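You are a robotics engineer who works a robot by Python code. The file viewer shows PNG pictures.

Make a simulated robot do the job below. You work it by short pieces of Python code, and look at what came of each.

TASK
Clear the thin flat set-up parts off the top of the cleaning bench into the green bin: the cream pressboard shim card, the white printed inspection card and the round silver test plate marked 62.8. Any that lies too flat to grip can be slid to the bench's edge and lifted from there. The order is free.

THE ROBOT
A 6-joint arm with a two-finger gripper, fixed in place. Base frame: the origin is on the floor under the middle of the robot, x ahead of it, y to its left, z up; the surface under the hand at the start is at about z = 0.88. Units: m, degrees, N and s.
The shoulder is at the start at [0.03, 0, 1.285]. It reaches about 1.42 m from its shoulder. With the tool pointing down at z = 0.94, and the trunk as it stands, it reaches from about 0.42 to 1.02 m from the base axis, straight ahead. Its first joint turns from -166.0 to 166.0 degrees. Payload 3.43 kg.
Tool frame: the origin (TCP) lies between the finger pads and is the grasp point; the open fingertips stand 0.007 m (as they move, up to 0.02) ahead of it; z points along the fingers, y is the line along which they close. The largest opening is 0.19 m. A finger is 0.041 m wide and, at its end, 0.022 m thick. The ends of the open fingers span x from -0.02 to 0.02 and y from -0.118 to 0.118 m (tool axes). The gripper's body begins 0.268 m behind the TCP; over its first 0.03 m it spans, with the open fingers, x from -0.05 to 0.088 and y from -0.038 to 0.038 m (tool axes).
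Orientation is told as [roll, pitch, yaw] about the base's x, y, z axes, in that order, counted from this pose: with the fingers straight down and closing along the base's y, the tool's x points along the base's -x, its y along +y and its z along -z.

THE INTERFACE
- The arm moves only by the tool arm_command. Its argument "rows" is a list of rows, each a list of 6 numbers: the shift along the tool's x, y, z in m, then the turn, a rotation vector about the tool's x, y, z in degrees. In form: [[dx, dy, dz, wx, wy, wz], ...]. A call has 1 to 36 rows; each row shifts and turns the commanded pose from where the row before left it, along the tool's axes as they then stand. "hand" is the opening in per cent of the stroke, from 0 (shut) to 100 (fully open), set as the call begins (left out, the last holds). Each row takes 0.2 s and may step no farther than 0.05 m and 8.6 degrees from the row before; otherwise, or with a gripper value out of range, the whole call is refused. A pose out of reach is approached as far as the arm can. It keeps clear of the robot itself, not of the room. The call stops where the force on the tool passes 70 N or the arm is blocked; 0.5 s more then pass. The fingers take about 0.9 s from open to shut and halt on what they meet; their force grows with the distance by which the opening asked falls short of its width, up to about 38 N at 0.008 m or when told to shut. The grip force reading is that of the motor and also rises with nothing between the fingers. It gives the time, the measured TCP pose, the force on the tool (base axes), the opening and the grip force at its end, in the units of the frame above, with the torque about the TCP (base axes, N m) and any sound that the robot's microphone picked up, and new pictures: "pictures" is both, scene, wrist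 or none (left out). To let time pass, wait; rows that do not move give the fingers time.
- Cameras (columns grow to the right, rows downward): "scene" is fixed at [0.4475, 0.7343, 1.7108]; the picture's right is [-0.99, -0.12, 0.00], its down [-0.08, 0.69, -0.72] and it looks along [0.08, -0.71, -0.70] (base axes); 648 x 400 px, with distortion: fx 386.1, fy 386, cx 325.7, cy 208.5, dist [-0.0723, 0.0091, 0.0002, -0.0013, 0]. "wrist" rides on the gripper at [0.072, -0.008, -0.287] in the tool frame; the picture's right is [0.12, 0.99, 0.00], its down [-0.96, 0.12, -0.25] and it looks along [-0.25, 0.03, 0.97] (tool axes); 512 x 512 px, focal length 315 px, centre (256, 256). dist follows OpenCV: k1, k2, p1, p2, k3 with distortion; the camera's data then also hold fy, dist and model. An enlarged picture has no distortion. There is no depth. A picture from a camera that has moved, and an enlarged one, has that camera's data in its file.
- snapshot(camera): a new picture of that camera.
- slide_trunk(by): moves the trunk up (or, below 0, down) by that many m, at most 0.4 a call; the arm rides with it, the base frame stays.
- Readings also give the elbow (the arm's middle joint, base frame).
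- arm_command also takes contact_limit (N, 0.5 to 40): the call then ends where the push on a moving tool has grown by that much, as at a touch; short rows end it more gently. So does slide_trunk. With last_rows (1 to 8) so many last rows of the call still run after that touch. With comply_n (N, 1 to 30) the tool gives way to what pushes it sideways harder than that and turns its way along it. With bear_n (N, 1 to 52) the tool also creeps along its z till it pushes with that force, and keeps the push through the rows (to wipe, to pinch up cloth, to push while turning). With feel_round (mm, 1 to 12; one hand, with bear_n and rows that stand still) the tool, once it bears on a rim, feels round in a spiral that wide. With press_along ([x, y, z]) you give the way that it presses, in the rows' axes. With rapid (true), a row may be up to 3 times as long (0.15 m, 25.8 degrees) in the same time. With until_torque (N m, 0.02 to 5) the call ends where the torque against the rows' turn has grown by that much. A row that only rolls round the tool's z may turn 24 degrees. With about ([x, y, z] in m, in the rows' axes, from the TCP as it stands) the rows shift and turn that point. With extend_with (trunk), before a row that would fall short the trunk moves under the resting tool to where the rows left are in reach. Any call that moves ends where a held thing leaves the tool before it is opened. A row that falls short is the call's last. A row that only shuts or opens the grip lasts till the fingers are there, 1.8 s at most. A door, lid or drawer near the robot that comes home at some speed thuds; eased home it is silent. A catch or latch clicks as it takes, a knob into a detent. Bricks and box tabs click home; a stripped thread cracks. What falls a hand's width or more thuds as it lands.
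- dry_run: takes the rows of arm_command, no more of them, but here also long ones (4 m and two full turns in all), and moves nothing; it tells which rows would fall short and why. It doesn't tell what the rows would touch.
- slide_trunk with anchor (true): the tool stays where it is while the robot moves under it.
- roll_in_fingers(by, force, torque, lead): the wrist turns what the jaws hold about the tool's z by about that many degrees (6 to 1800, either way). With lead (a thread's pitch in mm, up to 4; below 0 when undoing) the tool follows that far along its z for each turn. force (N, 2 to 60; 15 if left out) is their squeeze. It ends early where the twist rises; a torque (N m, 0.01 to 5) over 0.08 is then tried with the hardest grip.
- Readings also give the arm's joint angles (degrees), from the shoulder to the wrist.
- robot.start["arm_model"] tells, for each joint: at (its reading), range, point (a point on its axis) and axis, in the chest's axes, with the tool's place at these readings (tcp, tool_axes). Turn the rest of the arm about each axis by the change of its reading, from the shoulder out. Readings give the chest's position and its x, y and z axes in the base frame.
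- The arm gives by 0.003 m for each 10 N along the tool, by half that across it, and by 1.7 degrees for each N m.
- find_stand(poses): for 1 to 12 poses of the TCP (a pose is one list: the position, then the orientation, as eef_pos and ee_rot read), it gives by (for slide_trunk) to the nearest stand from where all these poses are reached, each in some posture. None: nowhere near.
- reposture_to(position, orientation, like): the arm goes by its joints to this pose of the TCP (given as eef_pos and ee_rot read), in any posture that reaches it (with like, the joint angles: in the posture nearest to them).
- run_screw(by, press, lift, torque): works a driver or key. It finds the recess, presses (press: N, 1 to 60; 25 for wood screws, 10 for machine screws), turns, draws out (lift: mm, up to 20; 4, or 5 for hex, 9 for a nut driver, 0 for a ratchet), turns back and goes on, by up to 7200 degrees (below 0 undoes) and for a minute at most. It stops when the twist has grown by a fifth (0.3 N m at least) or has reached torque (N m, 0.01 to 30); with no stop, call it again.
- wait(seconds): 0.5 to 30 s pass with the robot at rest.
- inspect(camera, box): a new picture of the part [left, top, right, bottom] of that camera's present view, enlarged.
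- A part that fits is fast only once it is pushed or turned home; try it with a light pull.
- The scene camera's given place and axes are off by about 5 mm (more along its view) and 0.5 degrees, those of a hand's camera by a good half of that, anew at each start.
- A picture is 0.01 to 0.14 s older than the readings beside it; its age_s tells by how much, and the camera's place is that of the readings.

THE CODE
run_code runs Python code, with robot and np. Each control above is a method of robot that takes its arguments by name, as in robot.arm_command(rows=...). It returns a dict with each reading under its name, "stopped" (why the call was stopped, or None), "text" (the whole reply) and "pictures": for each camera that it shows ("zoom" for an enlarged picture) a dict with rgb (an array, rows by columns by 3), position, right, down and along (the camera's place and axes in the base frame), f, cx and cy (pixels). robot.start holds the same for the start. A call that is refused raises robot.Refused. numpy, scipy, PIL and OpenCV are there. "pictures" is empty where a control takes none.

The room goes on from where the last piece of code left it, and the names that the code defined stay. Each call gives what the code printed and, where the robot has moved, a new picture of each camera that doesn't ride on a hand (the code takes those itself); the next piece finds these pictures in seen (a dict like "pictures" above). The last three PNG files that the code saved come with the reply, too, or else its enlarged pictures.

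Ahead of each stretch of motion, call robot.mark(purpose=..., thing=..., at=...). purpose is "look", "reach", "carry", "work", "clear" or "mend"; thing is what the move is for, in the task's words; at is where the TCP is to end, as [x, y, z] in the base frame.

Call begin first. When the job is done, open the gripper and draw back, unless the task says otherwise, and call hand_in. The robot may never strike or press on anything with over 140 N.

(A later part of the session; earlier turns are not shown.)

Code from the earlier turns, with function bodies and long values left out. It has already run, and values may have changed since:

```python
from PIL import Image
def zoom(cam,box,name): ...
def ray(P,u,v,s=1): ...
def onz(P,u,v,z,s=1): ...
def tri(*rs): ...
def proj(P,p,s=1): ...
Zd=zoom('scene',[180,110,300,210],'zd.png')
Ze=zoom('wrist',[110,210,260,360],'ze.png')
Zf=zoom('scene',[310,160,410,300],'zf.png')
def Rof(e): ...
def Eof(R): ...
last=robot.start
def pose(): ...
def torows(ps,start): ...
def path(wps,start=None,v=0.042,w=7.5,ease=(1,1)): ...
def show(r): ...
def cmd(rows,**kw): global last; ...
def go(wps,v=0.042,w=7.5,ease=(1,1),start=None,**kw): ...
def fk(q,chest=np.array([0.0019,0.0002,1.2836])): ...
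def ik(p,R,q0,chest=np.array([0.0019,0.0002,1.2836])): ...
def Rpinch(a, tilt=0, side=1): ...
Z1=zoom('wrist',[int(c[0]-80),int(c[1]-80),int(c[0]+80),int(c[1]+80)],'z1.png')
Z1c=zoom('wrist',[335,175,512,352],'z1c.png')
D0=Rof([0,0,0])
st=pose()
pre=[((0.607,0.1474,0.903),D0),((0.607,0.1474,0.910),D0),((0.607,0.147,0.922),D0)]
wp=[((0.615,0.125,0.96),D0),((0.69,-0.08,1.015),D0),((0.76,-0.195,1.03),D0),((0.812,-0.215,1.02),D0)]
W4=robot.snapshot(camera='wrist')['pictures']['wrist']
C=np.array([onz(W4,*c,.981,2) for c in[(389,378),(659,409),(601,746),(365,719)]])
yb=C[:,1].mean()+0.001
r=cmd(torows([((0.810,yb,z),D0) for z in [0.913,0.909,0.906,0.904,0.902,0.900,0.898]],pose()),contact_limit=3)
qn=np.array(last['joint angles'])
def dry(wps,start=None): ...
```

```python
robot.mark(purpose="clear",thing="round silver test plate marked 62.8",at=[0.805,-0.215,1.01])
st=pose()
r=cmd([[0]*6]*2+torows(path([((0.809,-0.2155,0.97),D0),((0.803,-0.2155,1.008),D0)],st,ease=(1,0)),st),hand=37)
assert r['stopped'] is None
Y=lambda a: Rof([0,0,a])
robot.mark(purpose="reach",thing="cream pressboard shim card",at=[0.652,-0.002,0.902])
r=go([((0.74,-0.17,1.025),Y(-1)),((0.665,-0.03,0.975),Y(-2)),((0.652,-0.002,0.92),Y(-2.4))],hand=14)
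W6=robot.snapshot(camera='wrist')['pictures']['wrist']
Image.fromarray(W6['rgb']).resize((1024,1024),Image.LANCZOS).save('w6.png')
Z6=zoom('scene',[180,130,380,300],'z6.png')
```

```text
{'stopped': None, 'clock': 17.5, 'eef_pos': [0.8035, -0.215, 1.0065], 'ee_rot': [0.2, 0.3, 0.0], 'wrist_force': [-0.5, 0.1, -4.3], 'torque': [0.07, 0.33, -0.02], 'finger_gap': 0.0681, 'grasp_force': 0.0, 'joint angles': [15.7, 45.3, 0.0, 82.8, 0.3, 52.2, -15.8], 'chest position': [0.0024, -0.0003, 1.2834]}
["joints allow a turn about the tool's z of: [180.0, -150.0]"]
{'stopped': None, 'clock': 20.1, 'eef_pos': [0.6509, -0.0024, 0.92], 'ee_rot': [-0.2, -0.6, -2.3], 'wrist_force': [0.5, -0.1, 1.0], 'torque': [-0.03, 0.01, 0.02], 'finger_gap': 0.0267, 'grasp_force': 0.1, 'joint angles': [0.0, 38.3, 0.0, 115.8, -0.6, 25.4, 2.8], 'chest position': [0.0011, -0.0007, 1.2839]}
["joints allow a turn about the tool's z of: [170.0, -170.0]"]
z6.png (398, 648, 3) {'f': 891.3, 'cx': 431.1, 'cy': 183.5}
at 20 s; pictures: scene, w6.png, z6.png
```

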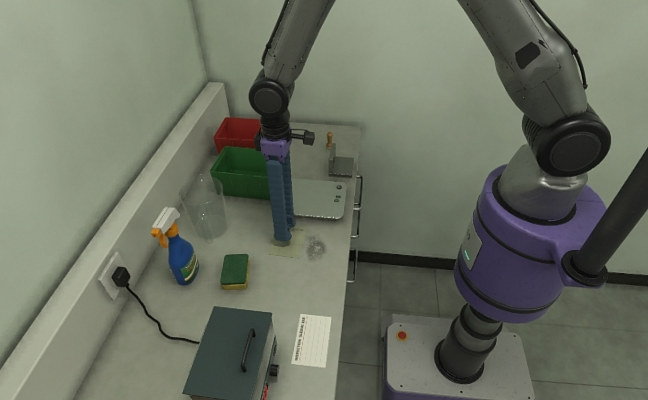

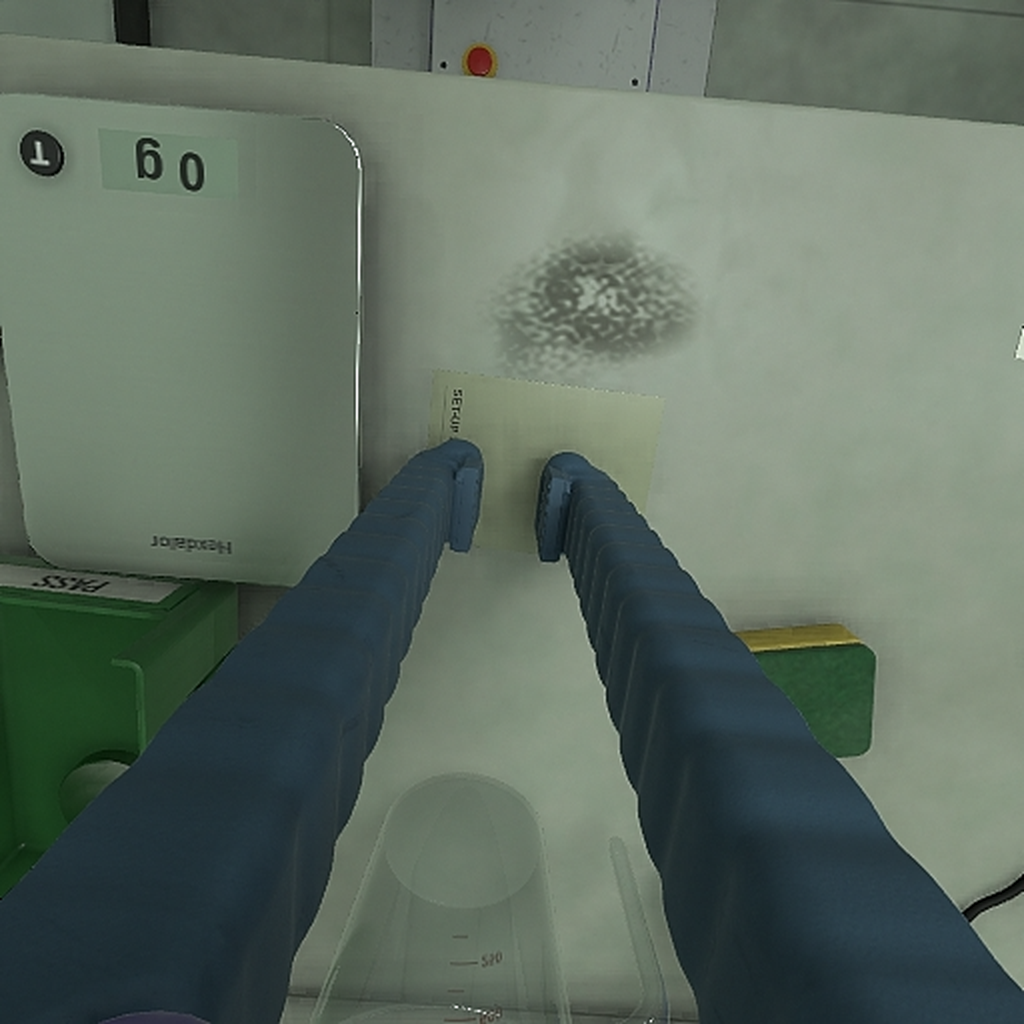

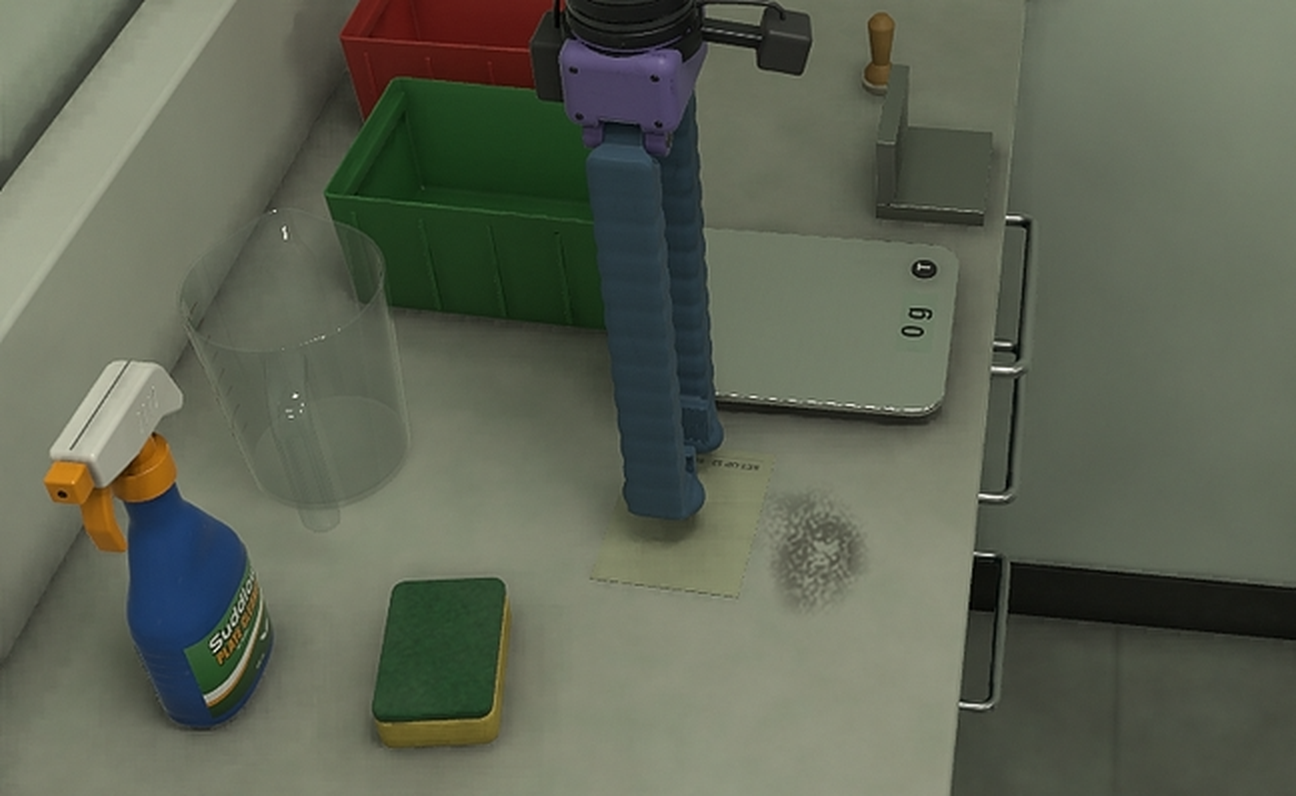

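```python
print(last['text'])
Z7=zoom('scene',[180,110,300,210],'z7.png')
Z7w=zoom('wrist',[0,265,190,455],'z7w.png')
```

```text
clock: 20.1
eef_pos: [0.6509, -0.0024, 0.92]
ee_rot: [-0.2, -0.6, -2.3]
wrist_force: [0.5, -0.1, 1.0]
torque: [-0.03, 0.01, 0.02]
finger_gap: 0.0267
grasp_force: 0.1
joint angles: [0.0, 38.3, 0.0, 115.8, -0.6, 25.4, 2.8]
elbow: [0.4224, -0.0004, 1.7036]
joints allow a turn about the tool's z of: [170.0, -170.0]
trunk travel left (down, up): [-0.262, 0.178]
chest position: [0.0011, -0.0007, 1.2839]
chest axes: [[1.0, 0.0, -0.0009], [0.0, 1.0, 0.0001], [0.0009, -0.0001, 1.0]]
z7.png (398, 648, 3) {'f': 1513.7, 'cx': 663.8, 'cy': 392.0}
z7w.png (512, 512, 3) {'f': 849.0, 'cx': 689.9, 'cy': -24.3}
at 20 s; pictures: z7.png, z7w.png
```

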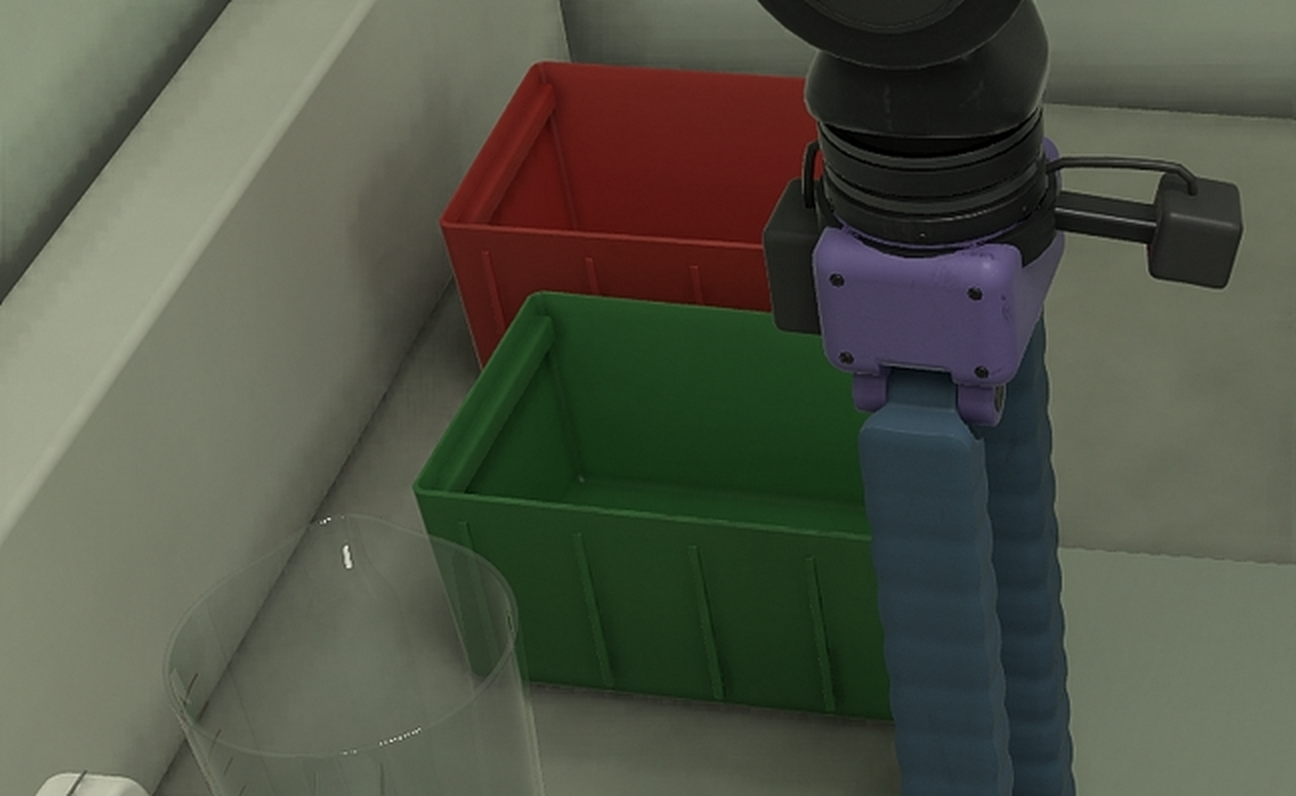

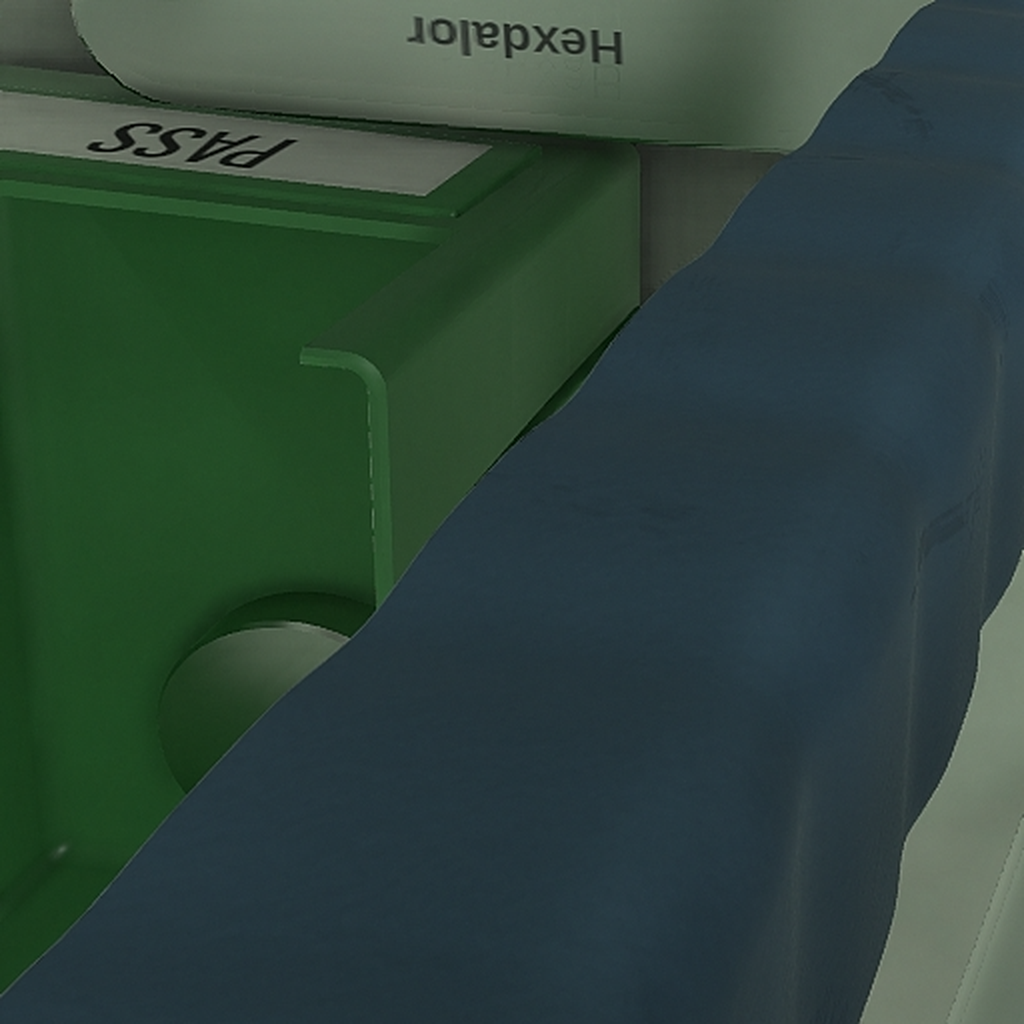

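```python
for a,b in [((283,491),(414,487)),((400,294),(537,292))]:
    print(onz(Zd,*a,.965,2),onz(Z7,*b,.965,2),onz(Z7,*b,.965,2)-onz(Zd,*a,.965,2))
print('rim dir old',onz(Zd,778,530,.965,2)-onz(Zd,283,491,.965,2),'new',onz(Z7,870,537,.965,2)-onz(Z7,414,487,.965,2))
print('wrist rim',onz(Z7w,378,385,.98,2),onz(Z7w,386,590,.98,2),onz(Z7w,302,353,.98,2))
print('lip',onz(Z7w,0,190,.934,2),onz(Z7w,440,235,.934,2),'floor corner',onz(Z7w,60,851,.884,2))
print('plate',onz(Z7w,158,715,.894,2),onz(Z7w,285,623,.894,2))
print('scale T old',onz(Zf,525,155,.89,2),'new',onz(Z6,924,269,.89,2))
print('scale text old',onz(Zd,973,705,.89,2), onz(W4,650,283,.897,2),'new',onz(Z7w,622,48,.897,2))
print('scale back edge',onz(Z7w,400,122,.897,2))
```

```text
[ 0.965  -0.1485  0.965 ] [ 0.9146 -0.157   0.965 ] [-0.0504 -0.0084  0.    ]
[ 0.9642 -0.2836  0.965 ] [ 0.9067 -0.2918  0.965 ] [-0.0575 -0.0082  0.    ]
rim dir old [-0.1995  0.001   0.    ] new [-0.1856  0.0095  0.    ]
wrist rim [ 0.7158 -0.1456  0.98  ] [ 0.7508 -0.1468  0.98  ] [ 0.7114 -0.1564  0.98  ]
lip [ 0.7115 -0.2365  0.934 ] [ 0.7137 -0.1611  0.934 ] floor corner [ 0.8995 -0.2855  0.884 ]
plate [ 0.8519 -0.2515  0.894 ] [ 0.8264 -0.2221  0.894 ]
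scale T old [ 0.5163 -0.2122  0.89  ] new [ 0.5146 -0.2119  0.89  ]
scale text old [ 0.6927 -0.1373  0.89  ] [ 0.6913 -0.1461  0.897 ] new [ 0.6902 -0.1449  0.897 ]
scale back edge [ 0.7088 -0.1884  0.897 ]
at 20 s; pictures: none, as the robot has not moved
```

```python
r=cmd(torows([((0.652,-0.002,z),Y(-2.4)) for z in [0.914,0.909,0.906,0.904,0.902,0.900,0.898,0.896]],pose()),contact_limit=3)
robot.mark(purpose="work",thing="cream pressboard shim card",at=[0.493,0.148,0.901])
p0,_=pose(); zc=p0[2]
st=(np.array([p0[0],p0[1],zc]),Y(-2.4))
wp=[((0.648,0.085,zc),Y(4)),((0.615,0.138,zc),Y(18)),((0.565,0.148,zc),Y(30))]
Z8a=zoom('wrist',[176,150,376,350],'z8a.png')
r=go(wp,start=st,v=0.012,w=4,bear_n=5)
Z8=zoom('wrist',[176,150,376,350],'z8.png')
Z8s=zoom('scene',[260,230,380,330],'z8s.png')
```

```text
{'stopped': "stopped in row 8: the force on the tool changed by as much as was asked; the commanded pose now lies on the row's line, as far along as the tool got", 'clock': 22.2, 'eef_pos': [0.6526, -0.002, 0.9016], 'ee_rot': [0.3, 0.0, -2.3], 'wrist_force': [-0.7, 0.6, -0.1], 'torque': [0.03, -0.01, 0.01], 'finger_gap': 0.0267, 'grasp_force': 0.0, 'joint angles': [0.3, 40.3, 0.0, 115.2, 0.6, 24.6, 1.5], 'chest position': [0.0012, -0.0006, 1.2839]}
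["joints allow a turn about the tool's z of: [170.0, -170.0]", "stopped in row 8: the force on the tool changed by as much as was asked; the commanded pose now lies on the row's line, as far along as the tool got"]
z8a.png (512, 512, 3) {'f': 806.6, 'cx': 204.8, 'cy': 271.4}
{'stopped': None, 'clock': 26.3, 'eef_pos': [0.5646, 0.1488, 0.8997], 'ee_rot': [0.1, 0.3, 29.9], 'wrist_force': [1.7, -1.1, 5.2], 'torque': [-0.03, 0.02, 0.0], 'finger_gap': 0.0267, 'grasp_force': 0.1, 'joint angles': [-15.5, 37.1, 0.0, 124.9, 0.0, 18.2, -14.4], 'chest position': [0.0011, -0.0008, 1.2839]}
["joints allow a turn about the tool's z of: [190.0, -160.0]"]
z8.png (512, 512, 3) {'f': 806.6, 'cx': 204.8, 'cy': 271.4}
z8s.png (398, 648, 3) {'f': 1519.2, 'cx': 346.2, 'cy': -84.6}
at 26 s; pictures: scene, z8a.png, z8.png, z8s.png
```

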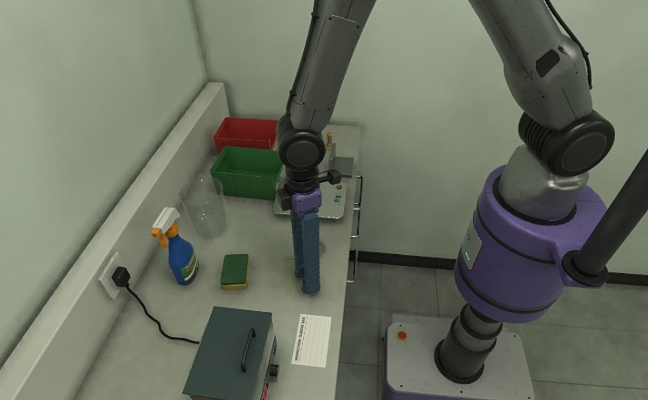

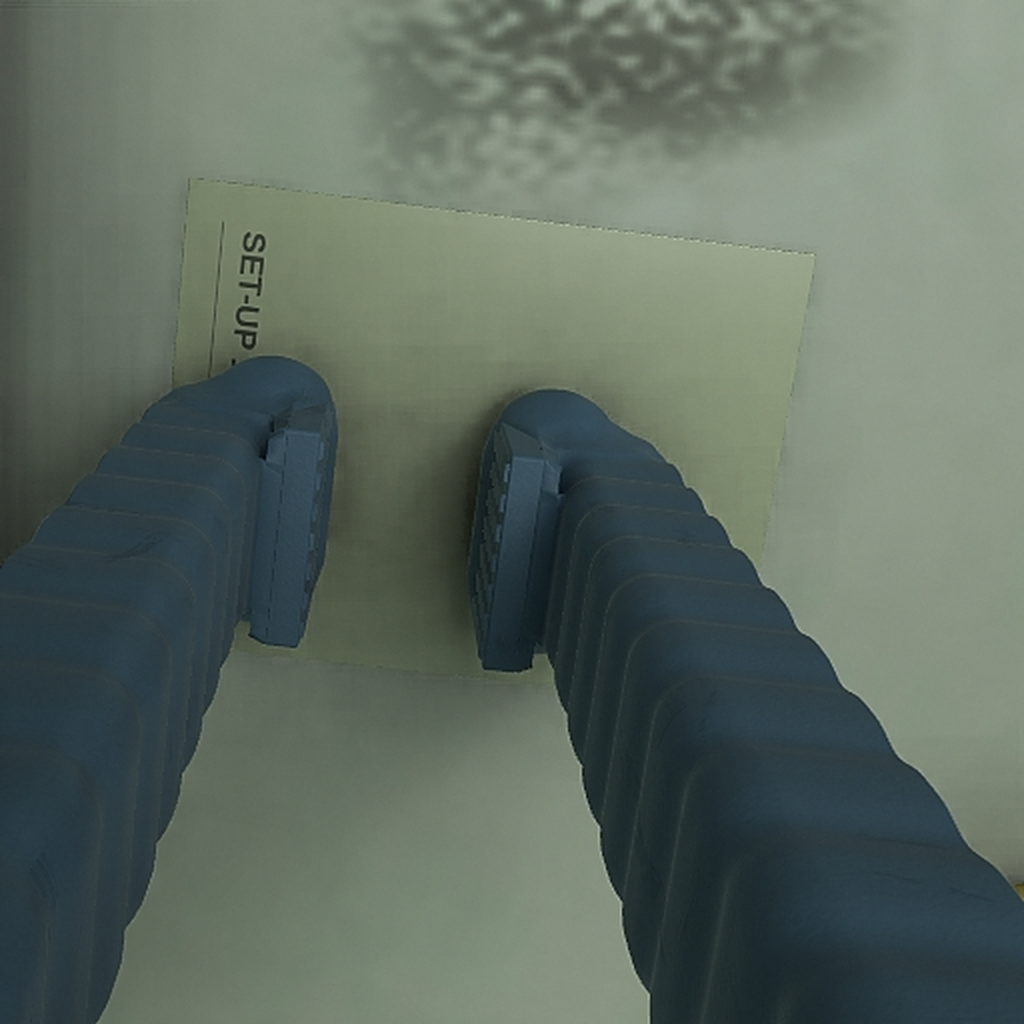

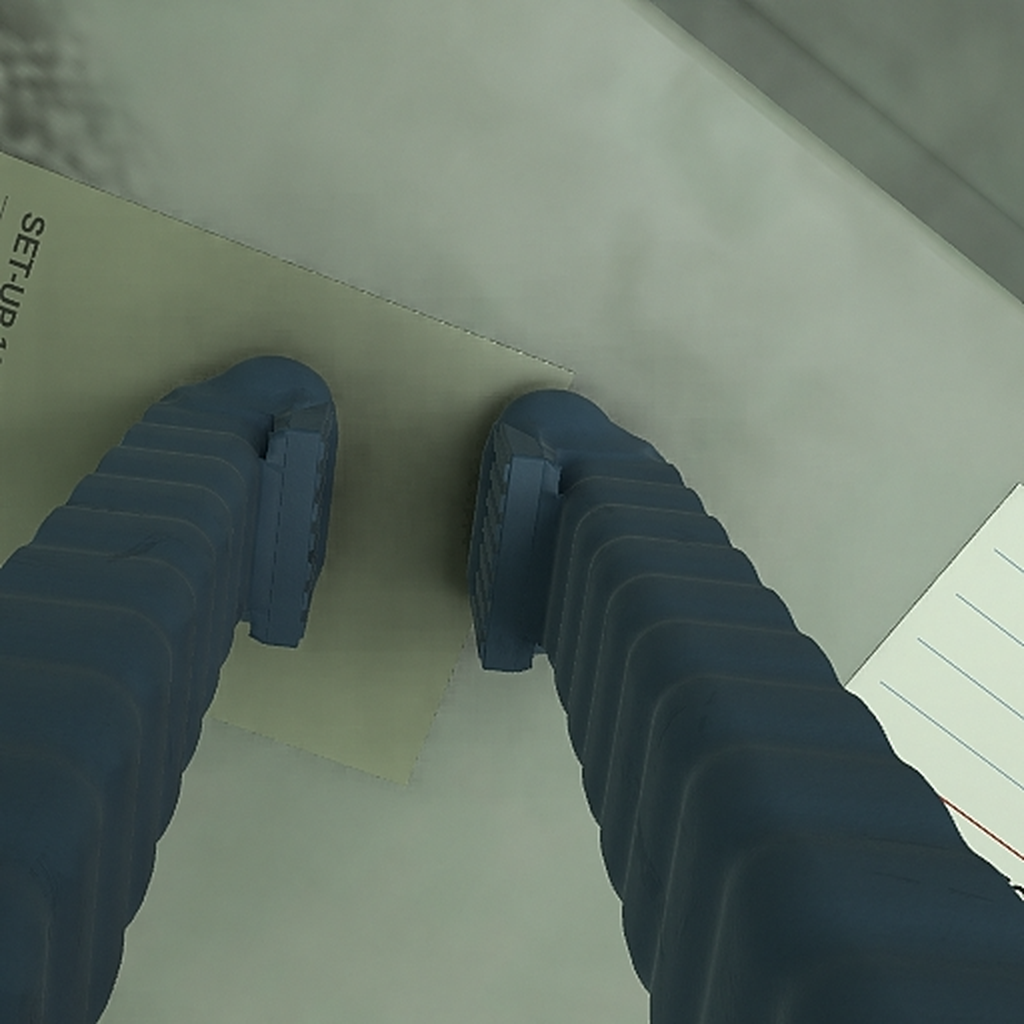

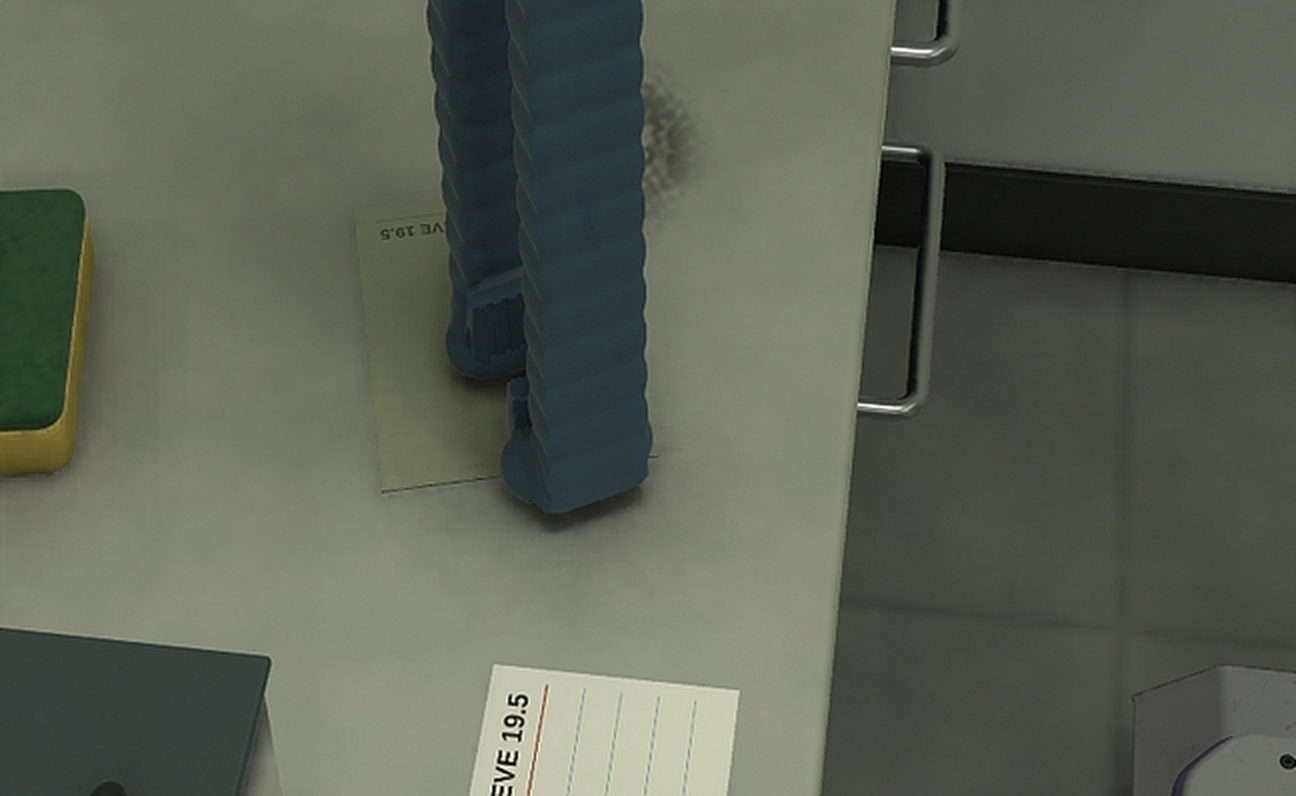

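```python
ZT=0.8808
A=onz(Z8,574,372,ZT,2);B=onz(Z8,409,782,ZT,2);E=onz(Z8,0,152,ZT,2)
u=(A-E)/np.linalg.norm(A-E); print(A,B,np.linalg.norm(A-B),'yaw',np.degrees(np.arctan2(-u[0],u[1])))
print('len',np.linalg.norm(onz(Z8a,189,178,ZT,2)-onz(Z8a,815,254,ZT,2)))
cs=(A+B)/2-u*0.0587; print('centre',cs)
print('edge',onz(Z8,640,0,.88,2),onz(Z8,1024,310,.88,2))
print(last['text'])
```

```text
[0.5241 0.1582 0.8808] [0.6104 0.1832 0.8808] 0.08993610885481143 yaw 15.869755545870772
len 0.11855997733350156
centre [0.5833 0.1142 0.8808]
edge [0.4635 0.1259 0.88  ] [0.4635 0.2196 0.88  ]
clock: 26.3
eef_pos: [0.5646, 0.1488, 0.8997]
ee_rot: [0.1, 0.3, 29.9]
wrist_force: [1.7, -1.1, 5.2]
torque: [-0.03, 0.02, 0.0]
finger_gap: 0.0267
grasp_force: 0.1
joint angles: [-15.5, 37.1, 0.0, 124.9, 0.0, 18.2, -14.4]
elbow: [0.3962, 0.1025, 1.7138]
joints allow a turn about the tool's z of: [190.0, -160.0]
trunk travel left (down, up): [-0.262, 0.178]
chest position: [0.0011, -0.0008, 1.2839]
chest axes: [[1.0, 0.0, -0.0008], [0.0, 1.0, 0.0002], [0.0008, -0.0002, 1.0]]
at 26 s; pictures: none, as the robot has not moved
```

```python
robot.mark(purpose="mend",thing="cream pressboard shim card",at=[0.591,0.112,0.901])
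st=pose()
ps=[((0.565,0.148,0.906),Y(30)),((0.570,0.141,0.911),Y(27)),((0.581,0.126,0.912),Y(21)),((0.589,0.115,0.910),Y(17)),((0.591,0.112,0.906),Y(16)),((0.591,0.112,0.902),Y(16))]
r=cmd(torows(ps,st),hand=21)
robot.mark(purpose="work",thing="cream pressboard shim card",at=[0.484,0.14,0.90])
Z9a=zoom('wrist',[156,140,376,360],'z9a.png')
st=pose(); z=st[0][2]
r=cmd([[0]*6]*3+torows(path([((0.515,0.133,z),Y(36))],st,v=0.007,w=4),st),bear_n=10)
Z9=zoom('wrist',[156,140,376,360],'z9.png')
```

```text
{'stopped': None, 'clock': 28.0, 'eef_pos': [0.5926, 0.111, 0.9021], 'ee_rot': [0.2, -0.1, 16.0], 'wrist_force': [-0.4, -0.4, -0.2], 'torque': [-0.02, 0.0, -0.01], 'finger_gap': 0.0397, 'grasp_force': 0.0, 'joint angles': [-11.1, 37.7, 0.0, 122.6, 0.9, 19.6, -5.8], 'chest position': [0.0011, -0.0005, 1.2839]}
["joints allow a turn about the tool's z of: [180.0, -160.0]"]
z9a.png (512, 512, 3) {'f': 733.3, 'cx': 232.7, 'cy': 270.0}
{'stopped': None, 'clock': 32.1, 'eef_pos': [0.5144, 0.1328, 0.9005], 'ee_rot': [-0.1, -0.2, 36.1], 'wrist_force': [3.1, -0.1, 10.5], 'torque': [0.04, -0.05, -0.04], 'finger_gap': 0.0397, 'grasp_force': 0.0, 'joint angles': [-15.4, 34.8, 0.0, 132.5, 0.0, 12.4, -20.8], 'chest position': [0.0008, -0.0006, 1.284]}
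["joints allow a turn about the tool's z of: [190.0, -150.0]"]
z9.png (512, 512, 3) {'f': 733.3, 'cx': 232.7, 'cy': 270.0}
at 32 s; pictures: scene, z9a.png, z9.png
```

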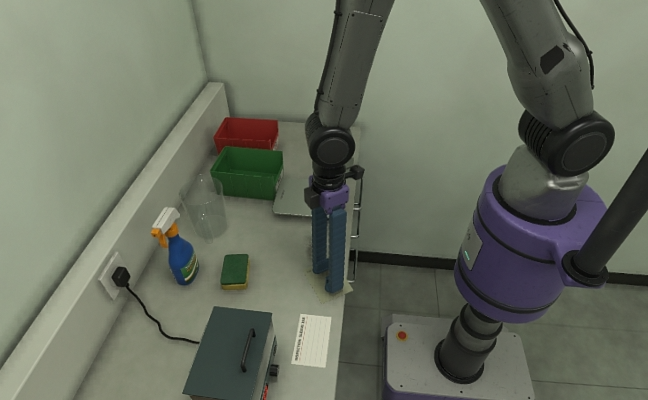

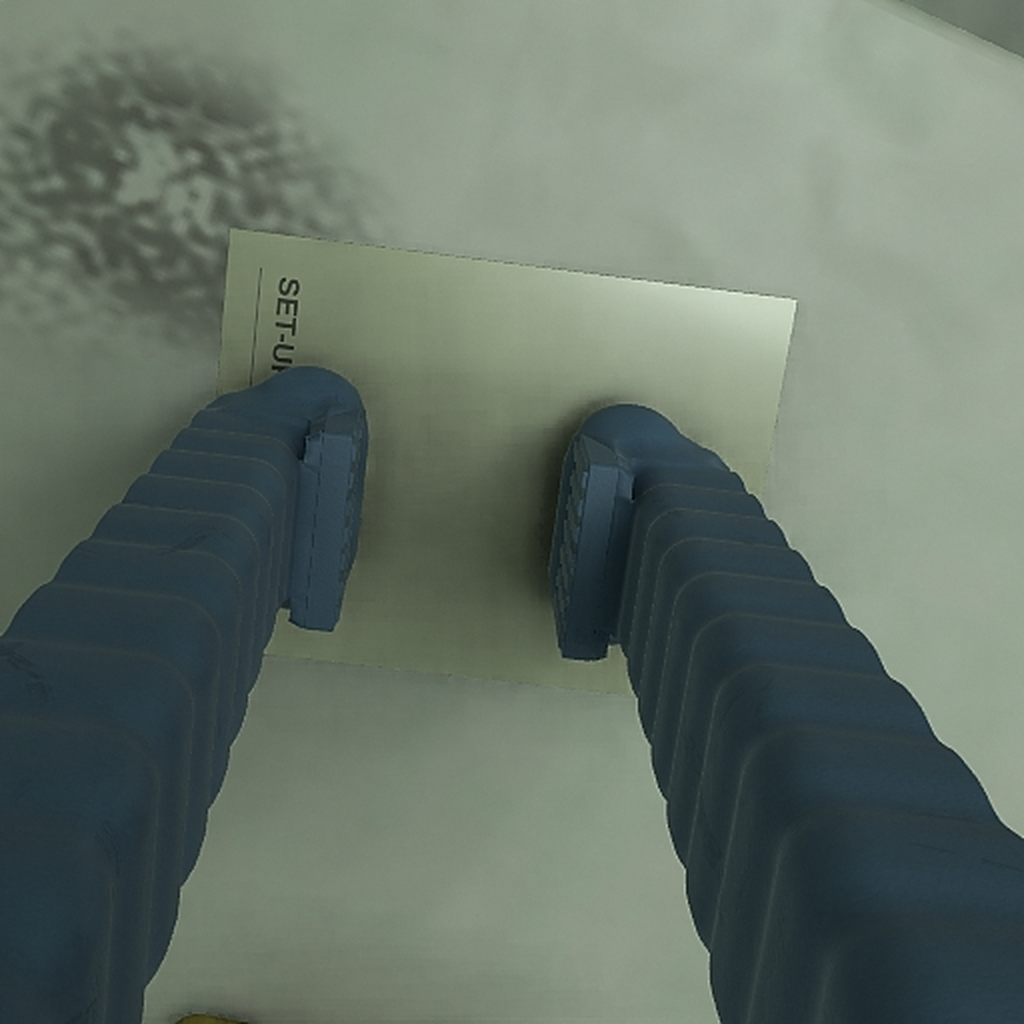

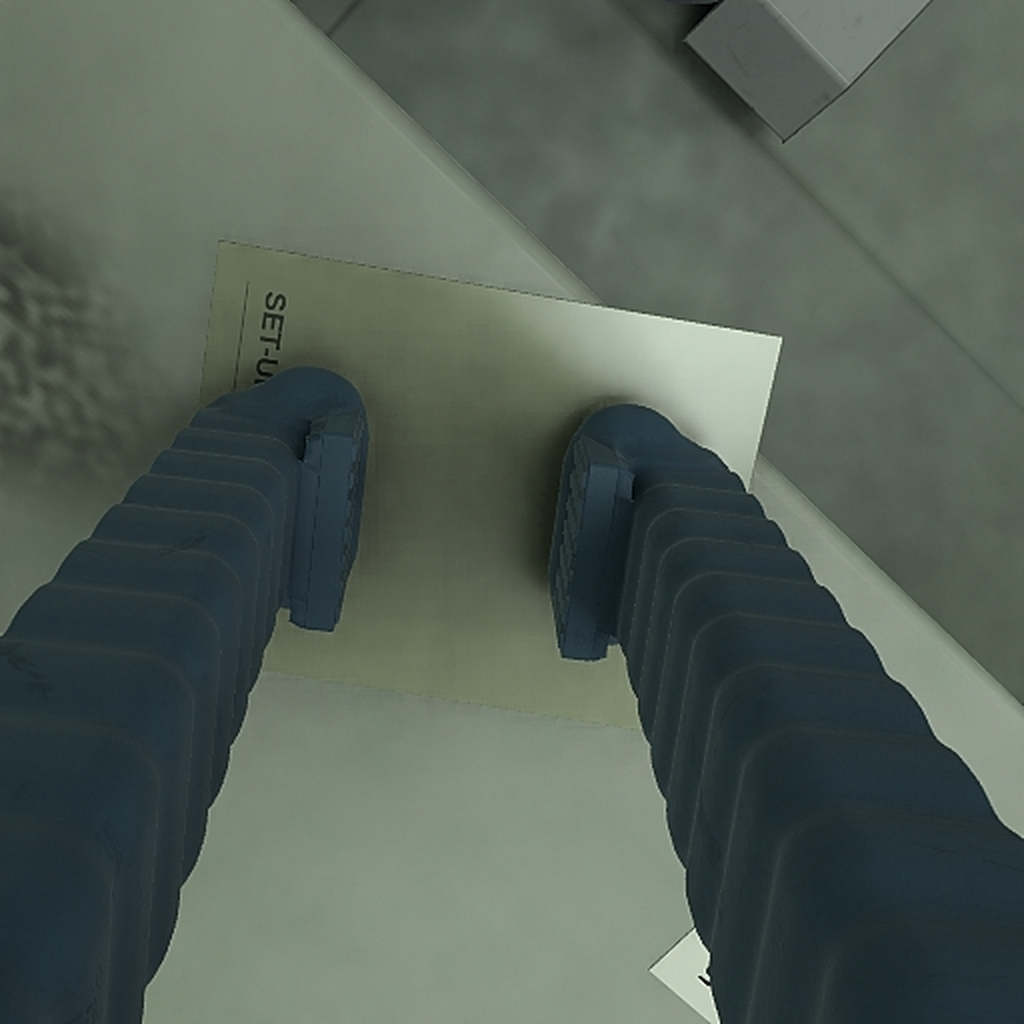

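```python
def card(Z,far,near,L,Wd):
    # far, near: the two corners of the outer long side
    E=onz(Z,*far,ZT,2);A=onz(Z,*near,ZT,2);u=(A-E)/np.linalg.norm(A-E);n=np.array([u[1],-u[0],0])
    c=A-u*L/2+n*Wd/2; yaw=np.degrees(np.arctan2(-u[0],u[1])); print('corner',A,'len',np.linalg.norm(A-E),'centre',c,'yaw',yaw); return c,yaw
c,yw=card(Z9,(219,240),(783,337),.1185,.09)
print('edge',onz(Z9,285,0,.879,2),onz(Z9,1024,712,.879,2))
st=pose(); p=st[0]
tgt=p+np.array([0.476-c[0],0.010,0]); print(tgt)
r=go([(tgt,Y(last['ee_rot'][2]+40-yw))],v=0.007,w=3,bear_n=10)
Z10=zoom('wrist',[156,140,376,360],'z10.png')
W10=robot.snapshot(camera='wrist')['pictures']['wrist']
Image.fromarray(W10['rgb']).resize((1024,1024),Image.LANCZOS).save('w10.png')
Z10s=zoom('scene',[290,235,400,325],'z10s.png')
```

```text
corner [0.4418 0.1562 0.8808] len 0.11833636177918921 centre [0.5119 0.1314 0.8808] yaw 33.32881749984458
edge [0.4627 0.0364 0.879 ] [0.463  0.2566 0.879 ]
[0.4785 0.1428 0.9005]
{'stopped': None, 'clock': 34.3, 'eef_pos': [0.4781, 0.1431, 0.9011], 'ee_rot': [0.1, 0.0, 42.8], 'wrist_force': [2.7, -0.4, 8.2], 'torque': [0.05, -0.01, 0.02], 'finger_gap': 0.0397, 'grasp_force': 0.1, 'joint angles': [-17.8, 33.8, 0.0, 136.7, -0.3, 9.5, -24.7], 'chest position': [0.0002, -0.0006, 1.2839]}
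["joints allow a turn about the tool's z of: [200.0, -150.0]"]
z10.png (512, 512, 3) {'f': 733.3, 'cx': 232.7, 'cy': 270.0}
z10s.png (398, 648, 3) {'f': 1685.3, 'cx': 238.3, 'cy': -115.8}
at 34 s; pictures: scene, z10.png, w10.png, z10s.png
```

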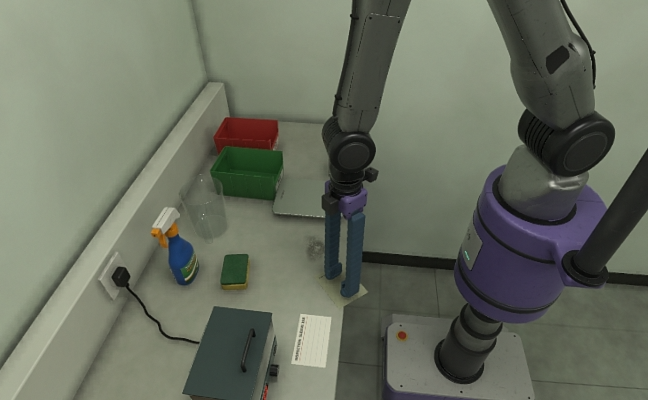

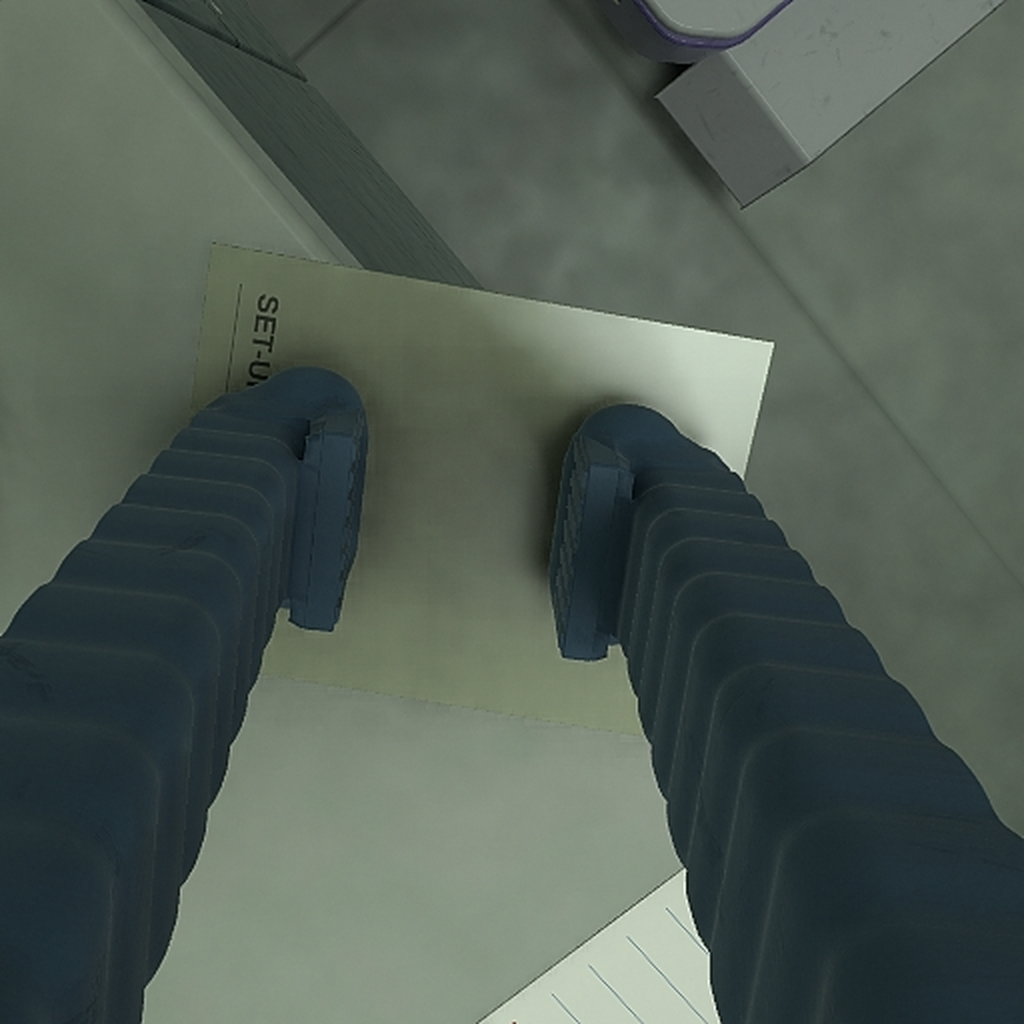

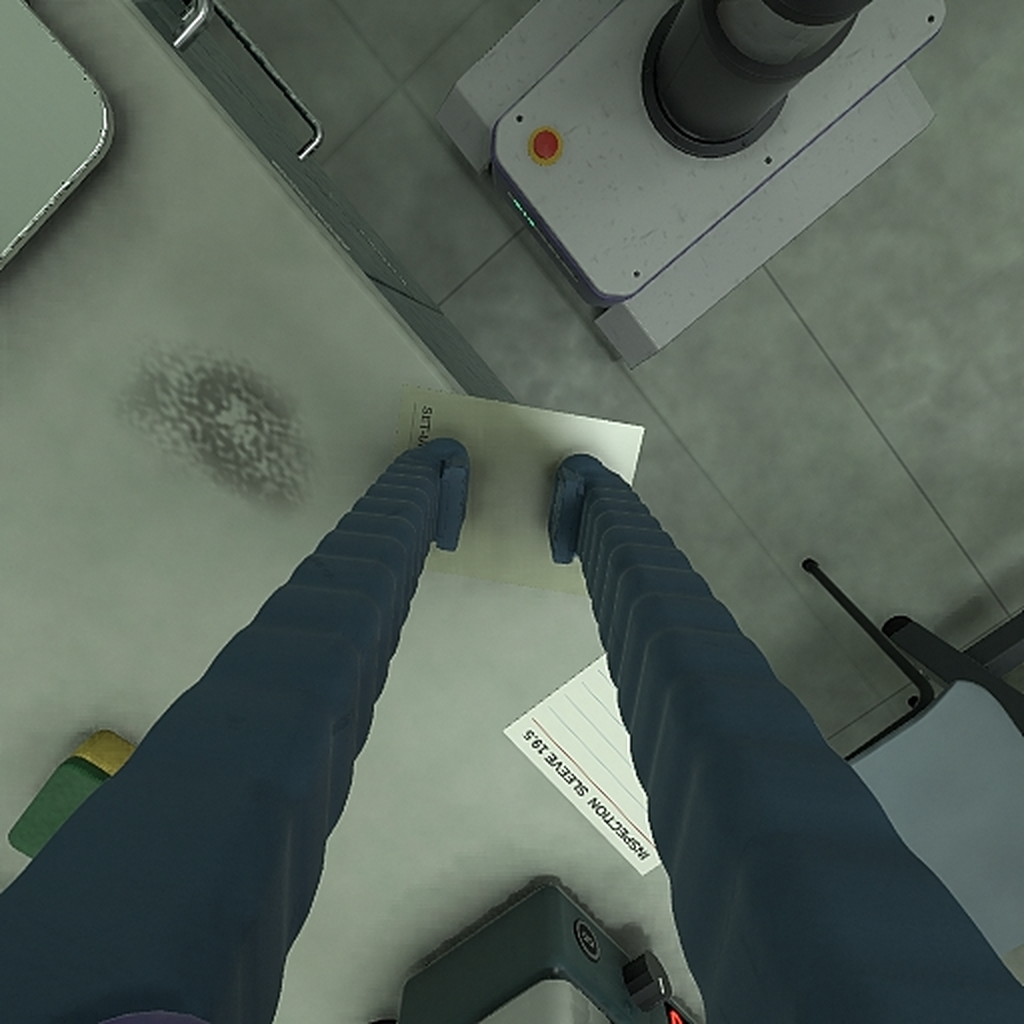

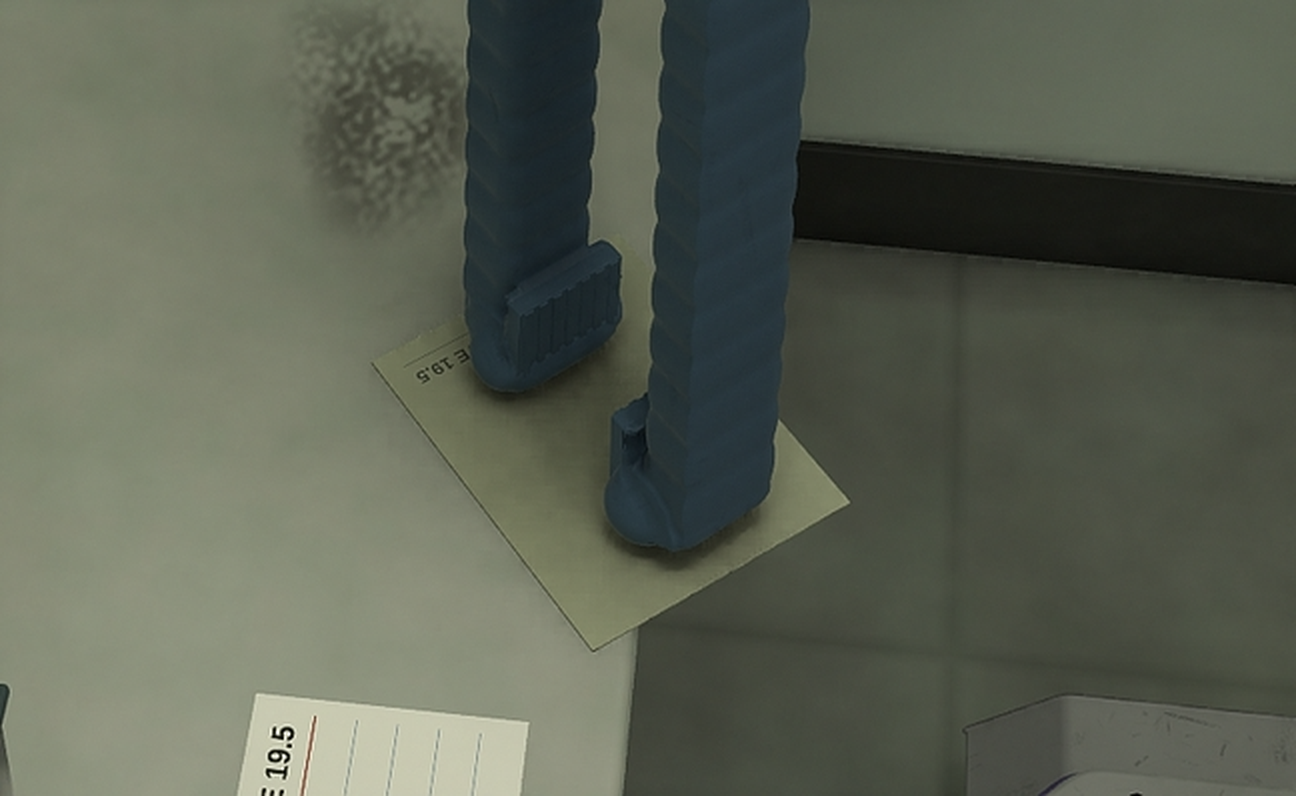

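```python
c,yw=card(Z10,(212,242),(775,343),.1185,.09)
print('edge',onz(Z10,105,0,.879,2),onz(Z10,322,258,.879,2))
def pinch_pose(c,yw,uu,ww,a=None):
    u=np.array([-np.sin(np.radians(yw)),np.cos(np.radians(yw)),0]); o=np.array([-u[1],u[0],0])
    p=c+u*uu+o*ww; p[2]=0.883; return p,Rpinch(90-yw if a is None else a,0,-1)
G,RG=pinch_pose(c,yw,0.049,0.024); print(G,Eof(RG))
def swing(G,RG,a):
    p,R=pose(); pre=G-RG[:,2]*0.052
    return [(p+[0,0,0.02],R),(p+[-0.005,0.04,0.05],Rpinch(a,72,-1)),(pre+[0.012,0.0,0.055],Rpinch(a,35,-1)),(pre+[-0.004,0.005,0.02],Rpinch(a,10,-1)),(pre,RG)]
wp=swing(G,RG,90-yw); ps=path(wp,v=0.018,w=6.5); print(len(ps))
q=np.array(last['joint angles'])
for pp,RR in ps: q,e=ik(pp,RR,q); print(pp,Eof(RR).round(0),q.round(0))
print(robot.dry_run(rows=torows(ps,pose()))['text'])
```

```text
corner [0.4058 0.1563 0.8808] len 0.11869374270978925 centre [0.4782 0.1393 0.8808] yaw 39.591488886624624
edge [0.4658 0.0162 0.879 ] [0.4665 0.0818 0.879 ]
[0.4285 0.1617 0.883 ] [-90.       0.      39.5915]
18
[0.4781 0.1431 0.9079] [ 0.  0. 43.] [-18.  33.   0. 137.   1.  10. -26.]
[0.4781 0.1431 0.9215] [-0.  0. 43.] [-18.  32.   0. 137.  -0.  12. -25.]
[0.4774 0.152  0.9344] [-6.  0. 42.] [-24.  30.   0. 138. -28.  12.   9.]
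[0.4761 0.166  0.9439] [-11.   0.  41.] [-29.  29.   0. 138. -44.  15.  32.]
[0.4739 0.1805 0.9506] [-16.   0.  40.] [-36.  30.   0. 138. -55.  20.  50.]
[0.4697 0.1866 0.9509] [-22.   0.  40.] [-42.  31.   0. 138. -64.  25.  64.]
[0.46   0.1909 0.9498] [-28.   0.  40.] [-48.  34.   0. 138. -67.  31.  74.]
[0.4469 0.1943 0.948 ] [-35.   0.  40.] [-55.  37.   0. 138. -68.  36.  82.]
[0.4326 0.1971 0.9455] [-41.   0.  40.] [-61.  41.  -0. 137. -67.  41.  87.]
[0.4194 0.1994 0.9425] [-47.   0.  40.] [-66.  45.  -0. 136. -64.  47.  91.]
[0.4095 0.2013 0.9391] [-53.   0.  40.] [-70.  50.  -0. 133. -62.  52.  93.]
[0.4035 0.203  0.9347] [-59.   0.  40.] [-73.  55.  -0. 130. -59.  57.  95.]
[0.3981 0.2047 0.9271] [-65.   0.  40.] [-76.  60.  -0. 127. -57.  62.  96.]
[0.3939 0.206  0.9175] [-72.   0.  40.] [-78.  65.  -0. 123. -54.  67.  97.]
[0.3916 0.2067 0.907 ] [-78.   0.  40.] [-79.  71.  -0. 118. -53.  72.  98.]
[0.392  0.2058 0.8959] [-84.   0.  40.] [-79.  77.  -0. 113. -52.  77.  98.]
[0.394  0.2033 0.8874] [-88.   0.  40.] [-79.  81.  -0. 110. -51.  81.  99.]
[0.3954 0.2018 0.883 ] [-90.   0.  40.] [-79.  83.  -0. 109. -51.  83.  99.]
every row is in reach
at 34 s; pictures: scene
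```

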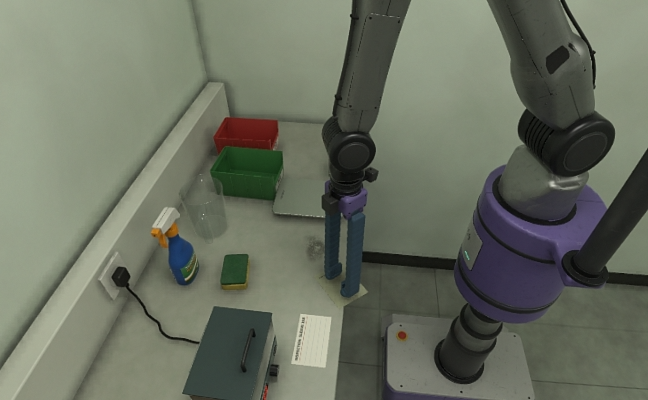

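```python
robot.mark(purpose="reach",thing="cream pressboard shim card",at=[float(x) for x in G])
st=pose(); p,R=st
pre=[(p+[0,0,0.002],R),(p+[0,0,0.006],R)]
ps=pre+path(wp,pre[-1],v=0.016,w=5.5)
r=cmd(torows(ps,st))
W11=robot.snapshot(camera='wrist')['pictures']['wrist']
Image.fromarray(W11['rgb']).resize((1024,1024),Image.LANCZOS).save('w11.png')
Z11=zoom('wrist',[186,170,326,310],'z11.png')
Z11s=zoom('scene',[300,245,410,335],'z11s.png')
```

```text
{'stopped': None, 'clock': 39.9, 'eef_pos': [0.3936, 0.2007, 0.88], 'ee_rot': [-90.2, 0.1, 39.5], 'wrist_force': [0.0, -0.3, -0.3], 'torque': [0.03, -0.03, -0.01], 'finger_gap': 0.0397, 'grasp_force': 0.0, 'joint angles': [-79.1, 82.8, 0.0, 108.3, -50.9, 83.0, 98.5], 'chest position': [0.0001, -0.0005, 1.2838]}
["joints allow a turn about the tool's z of: [70.0, -270.0]"]
z11.png (512, 512, 3) {'f': 1152.3, 'cx': 256.0, 'cy': 314.5}
z11s.png (398, 648, 3) {'f': 1678.5, 'cx': 194.5, 'cy': -159.1}
at 40 s; pictures: scene, w11.png, z11.png, z11s.png
```

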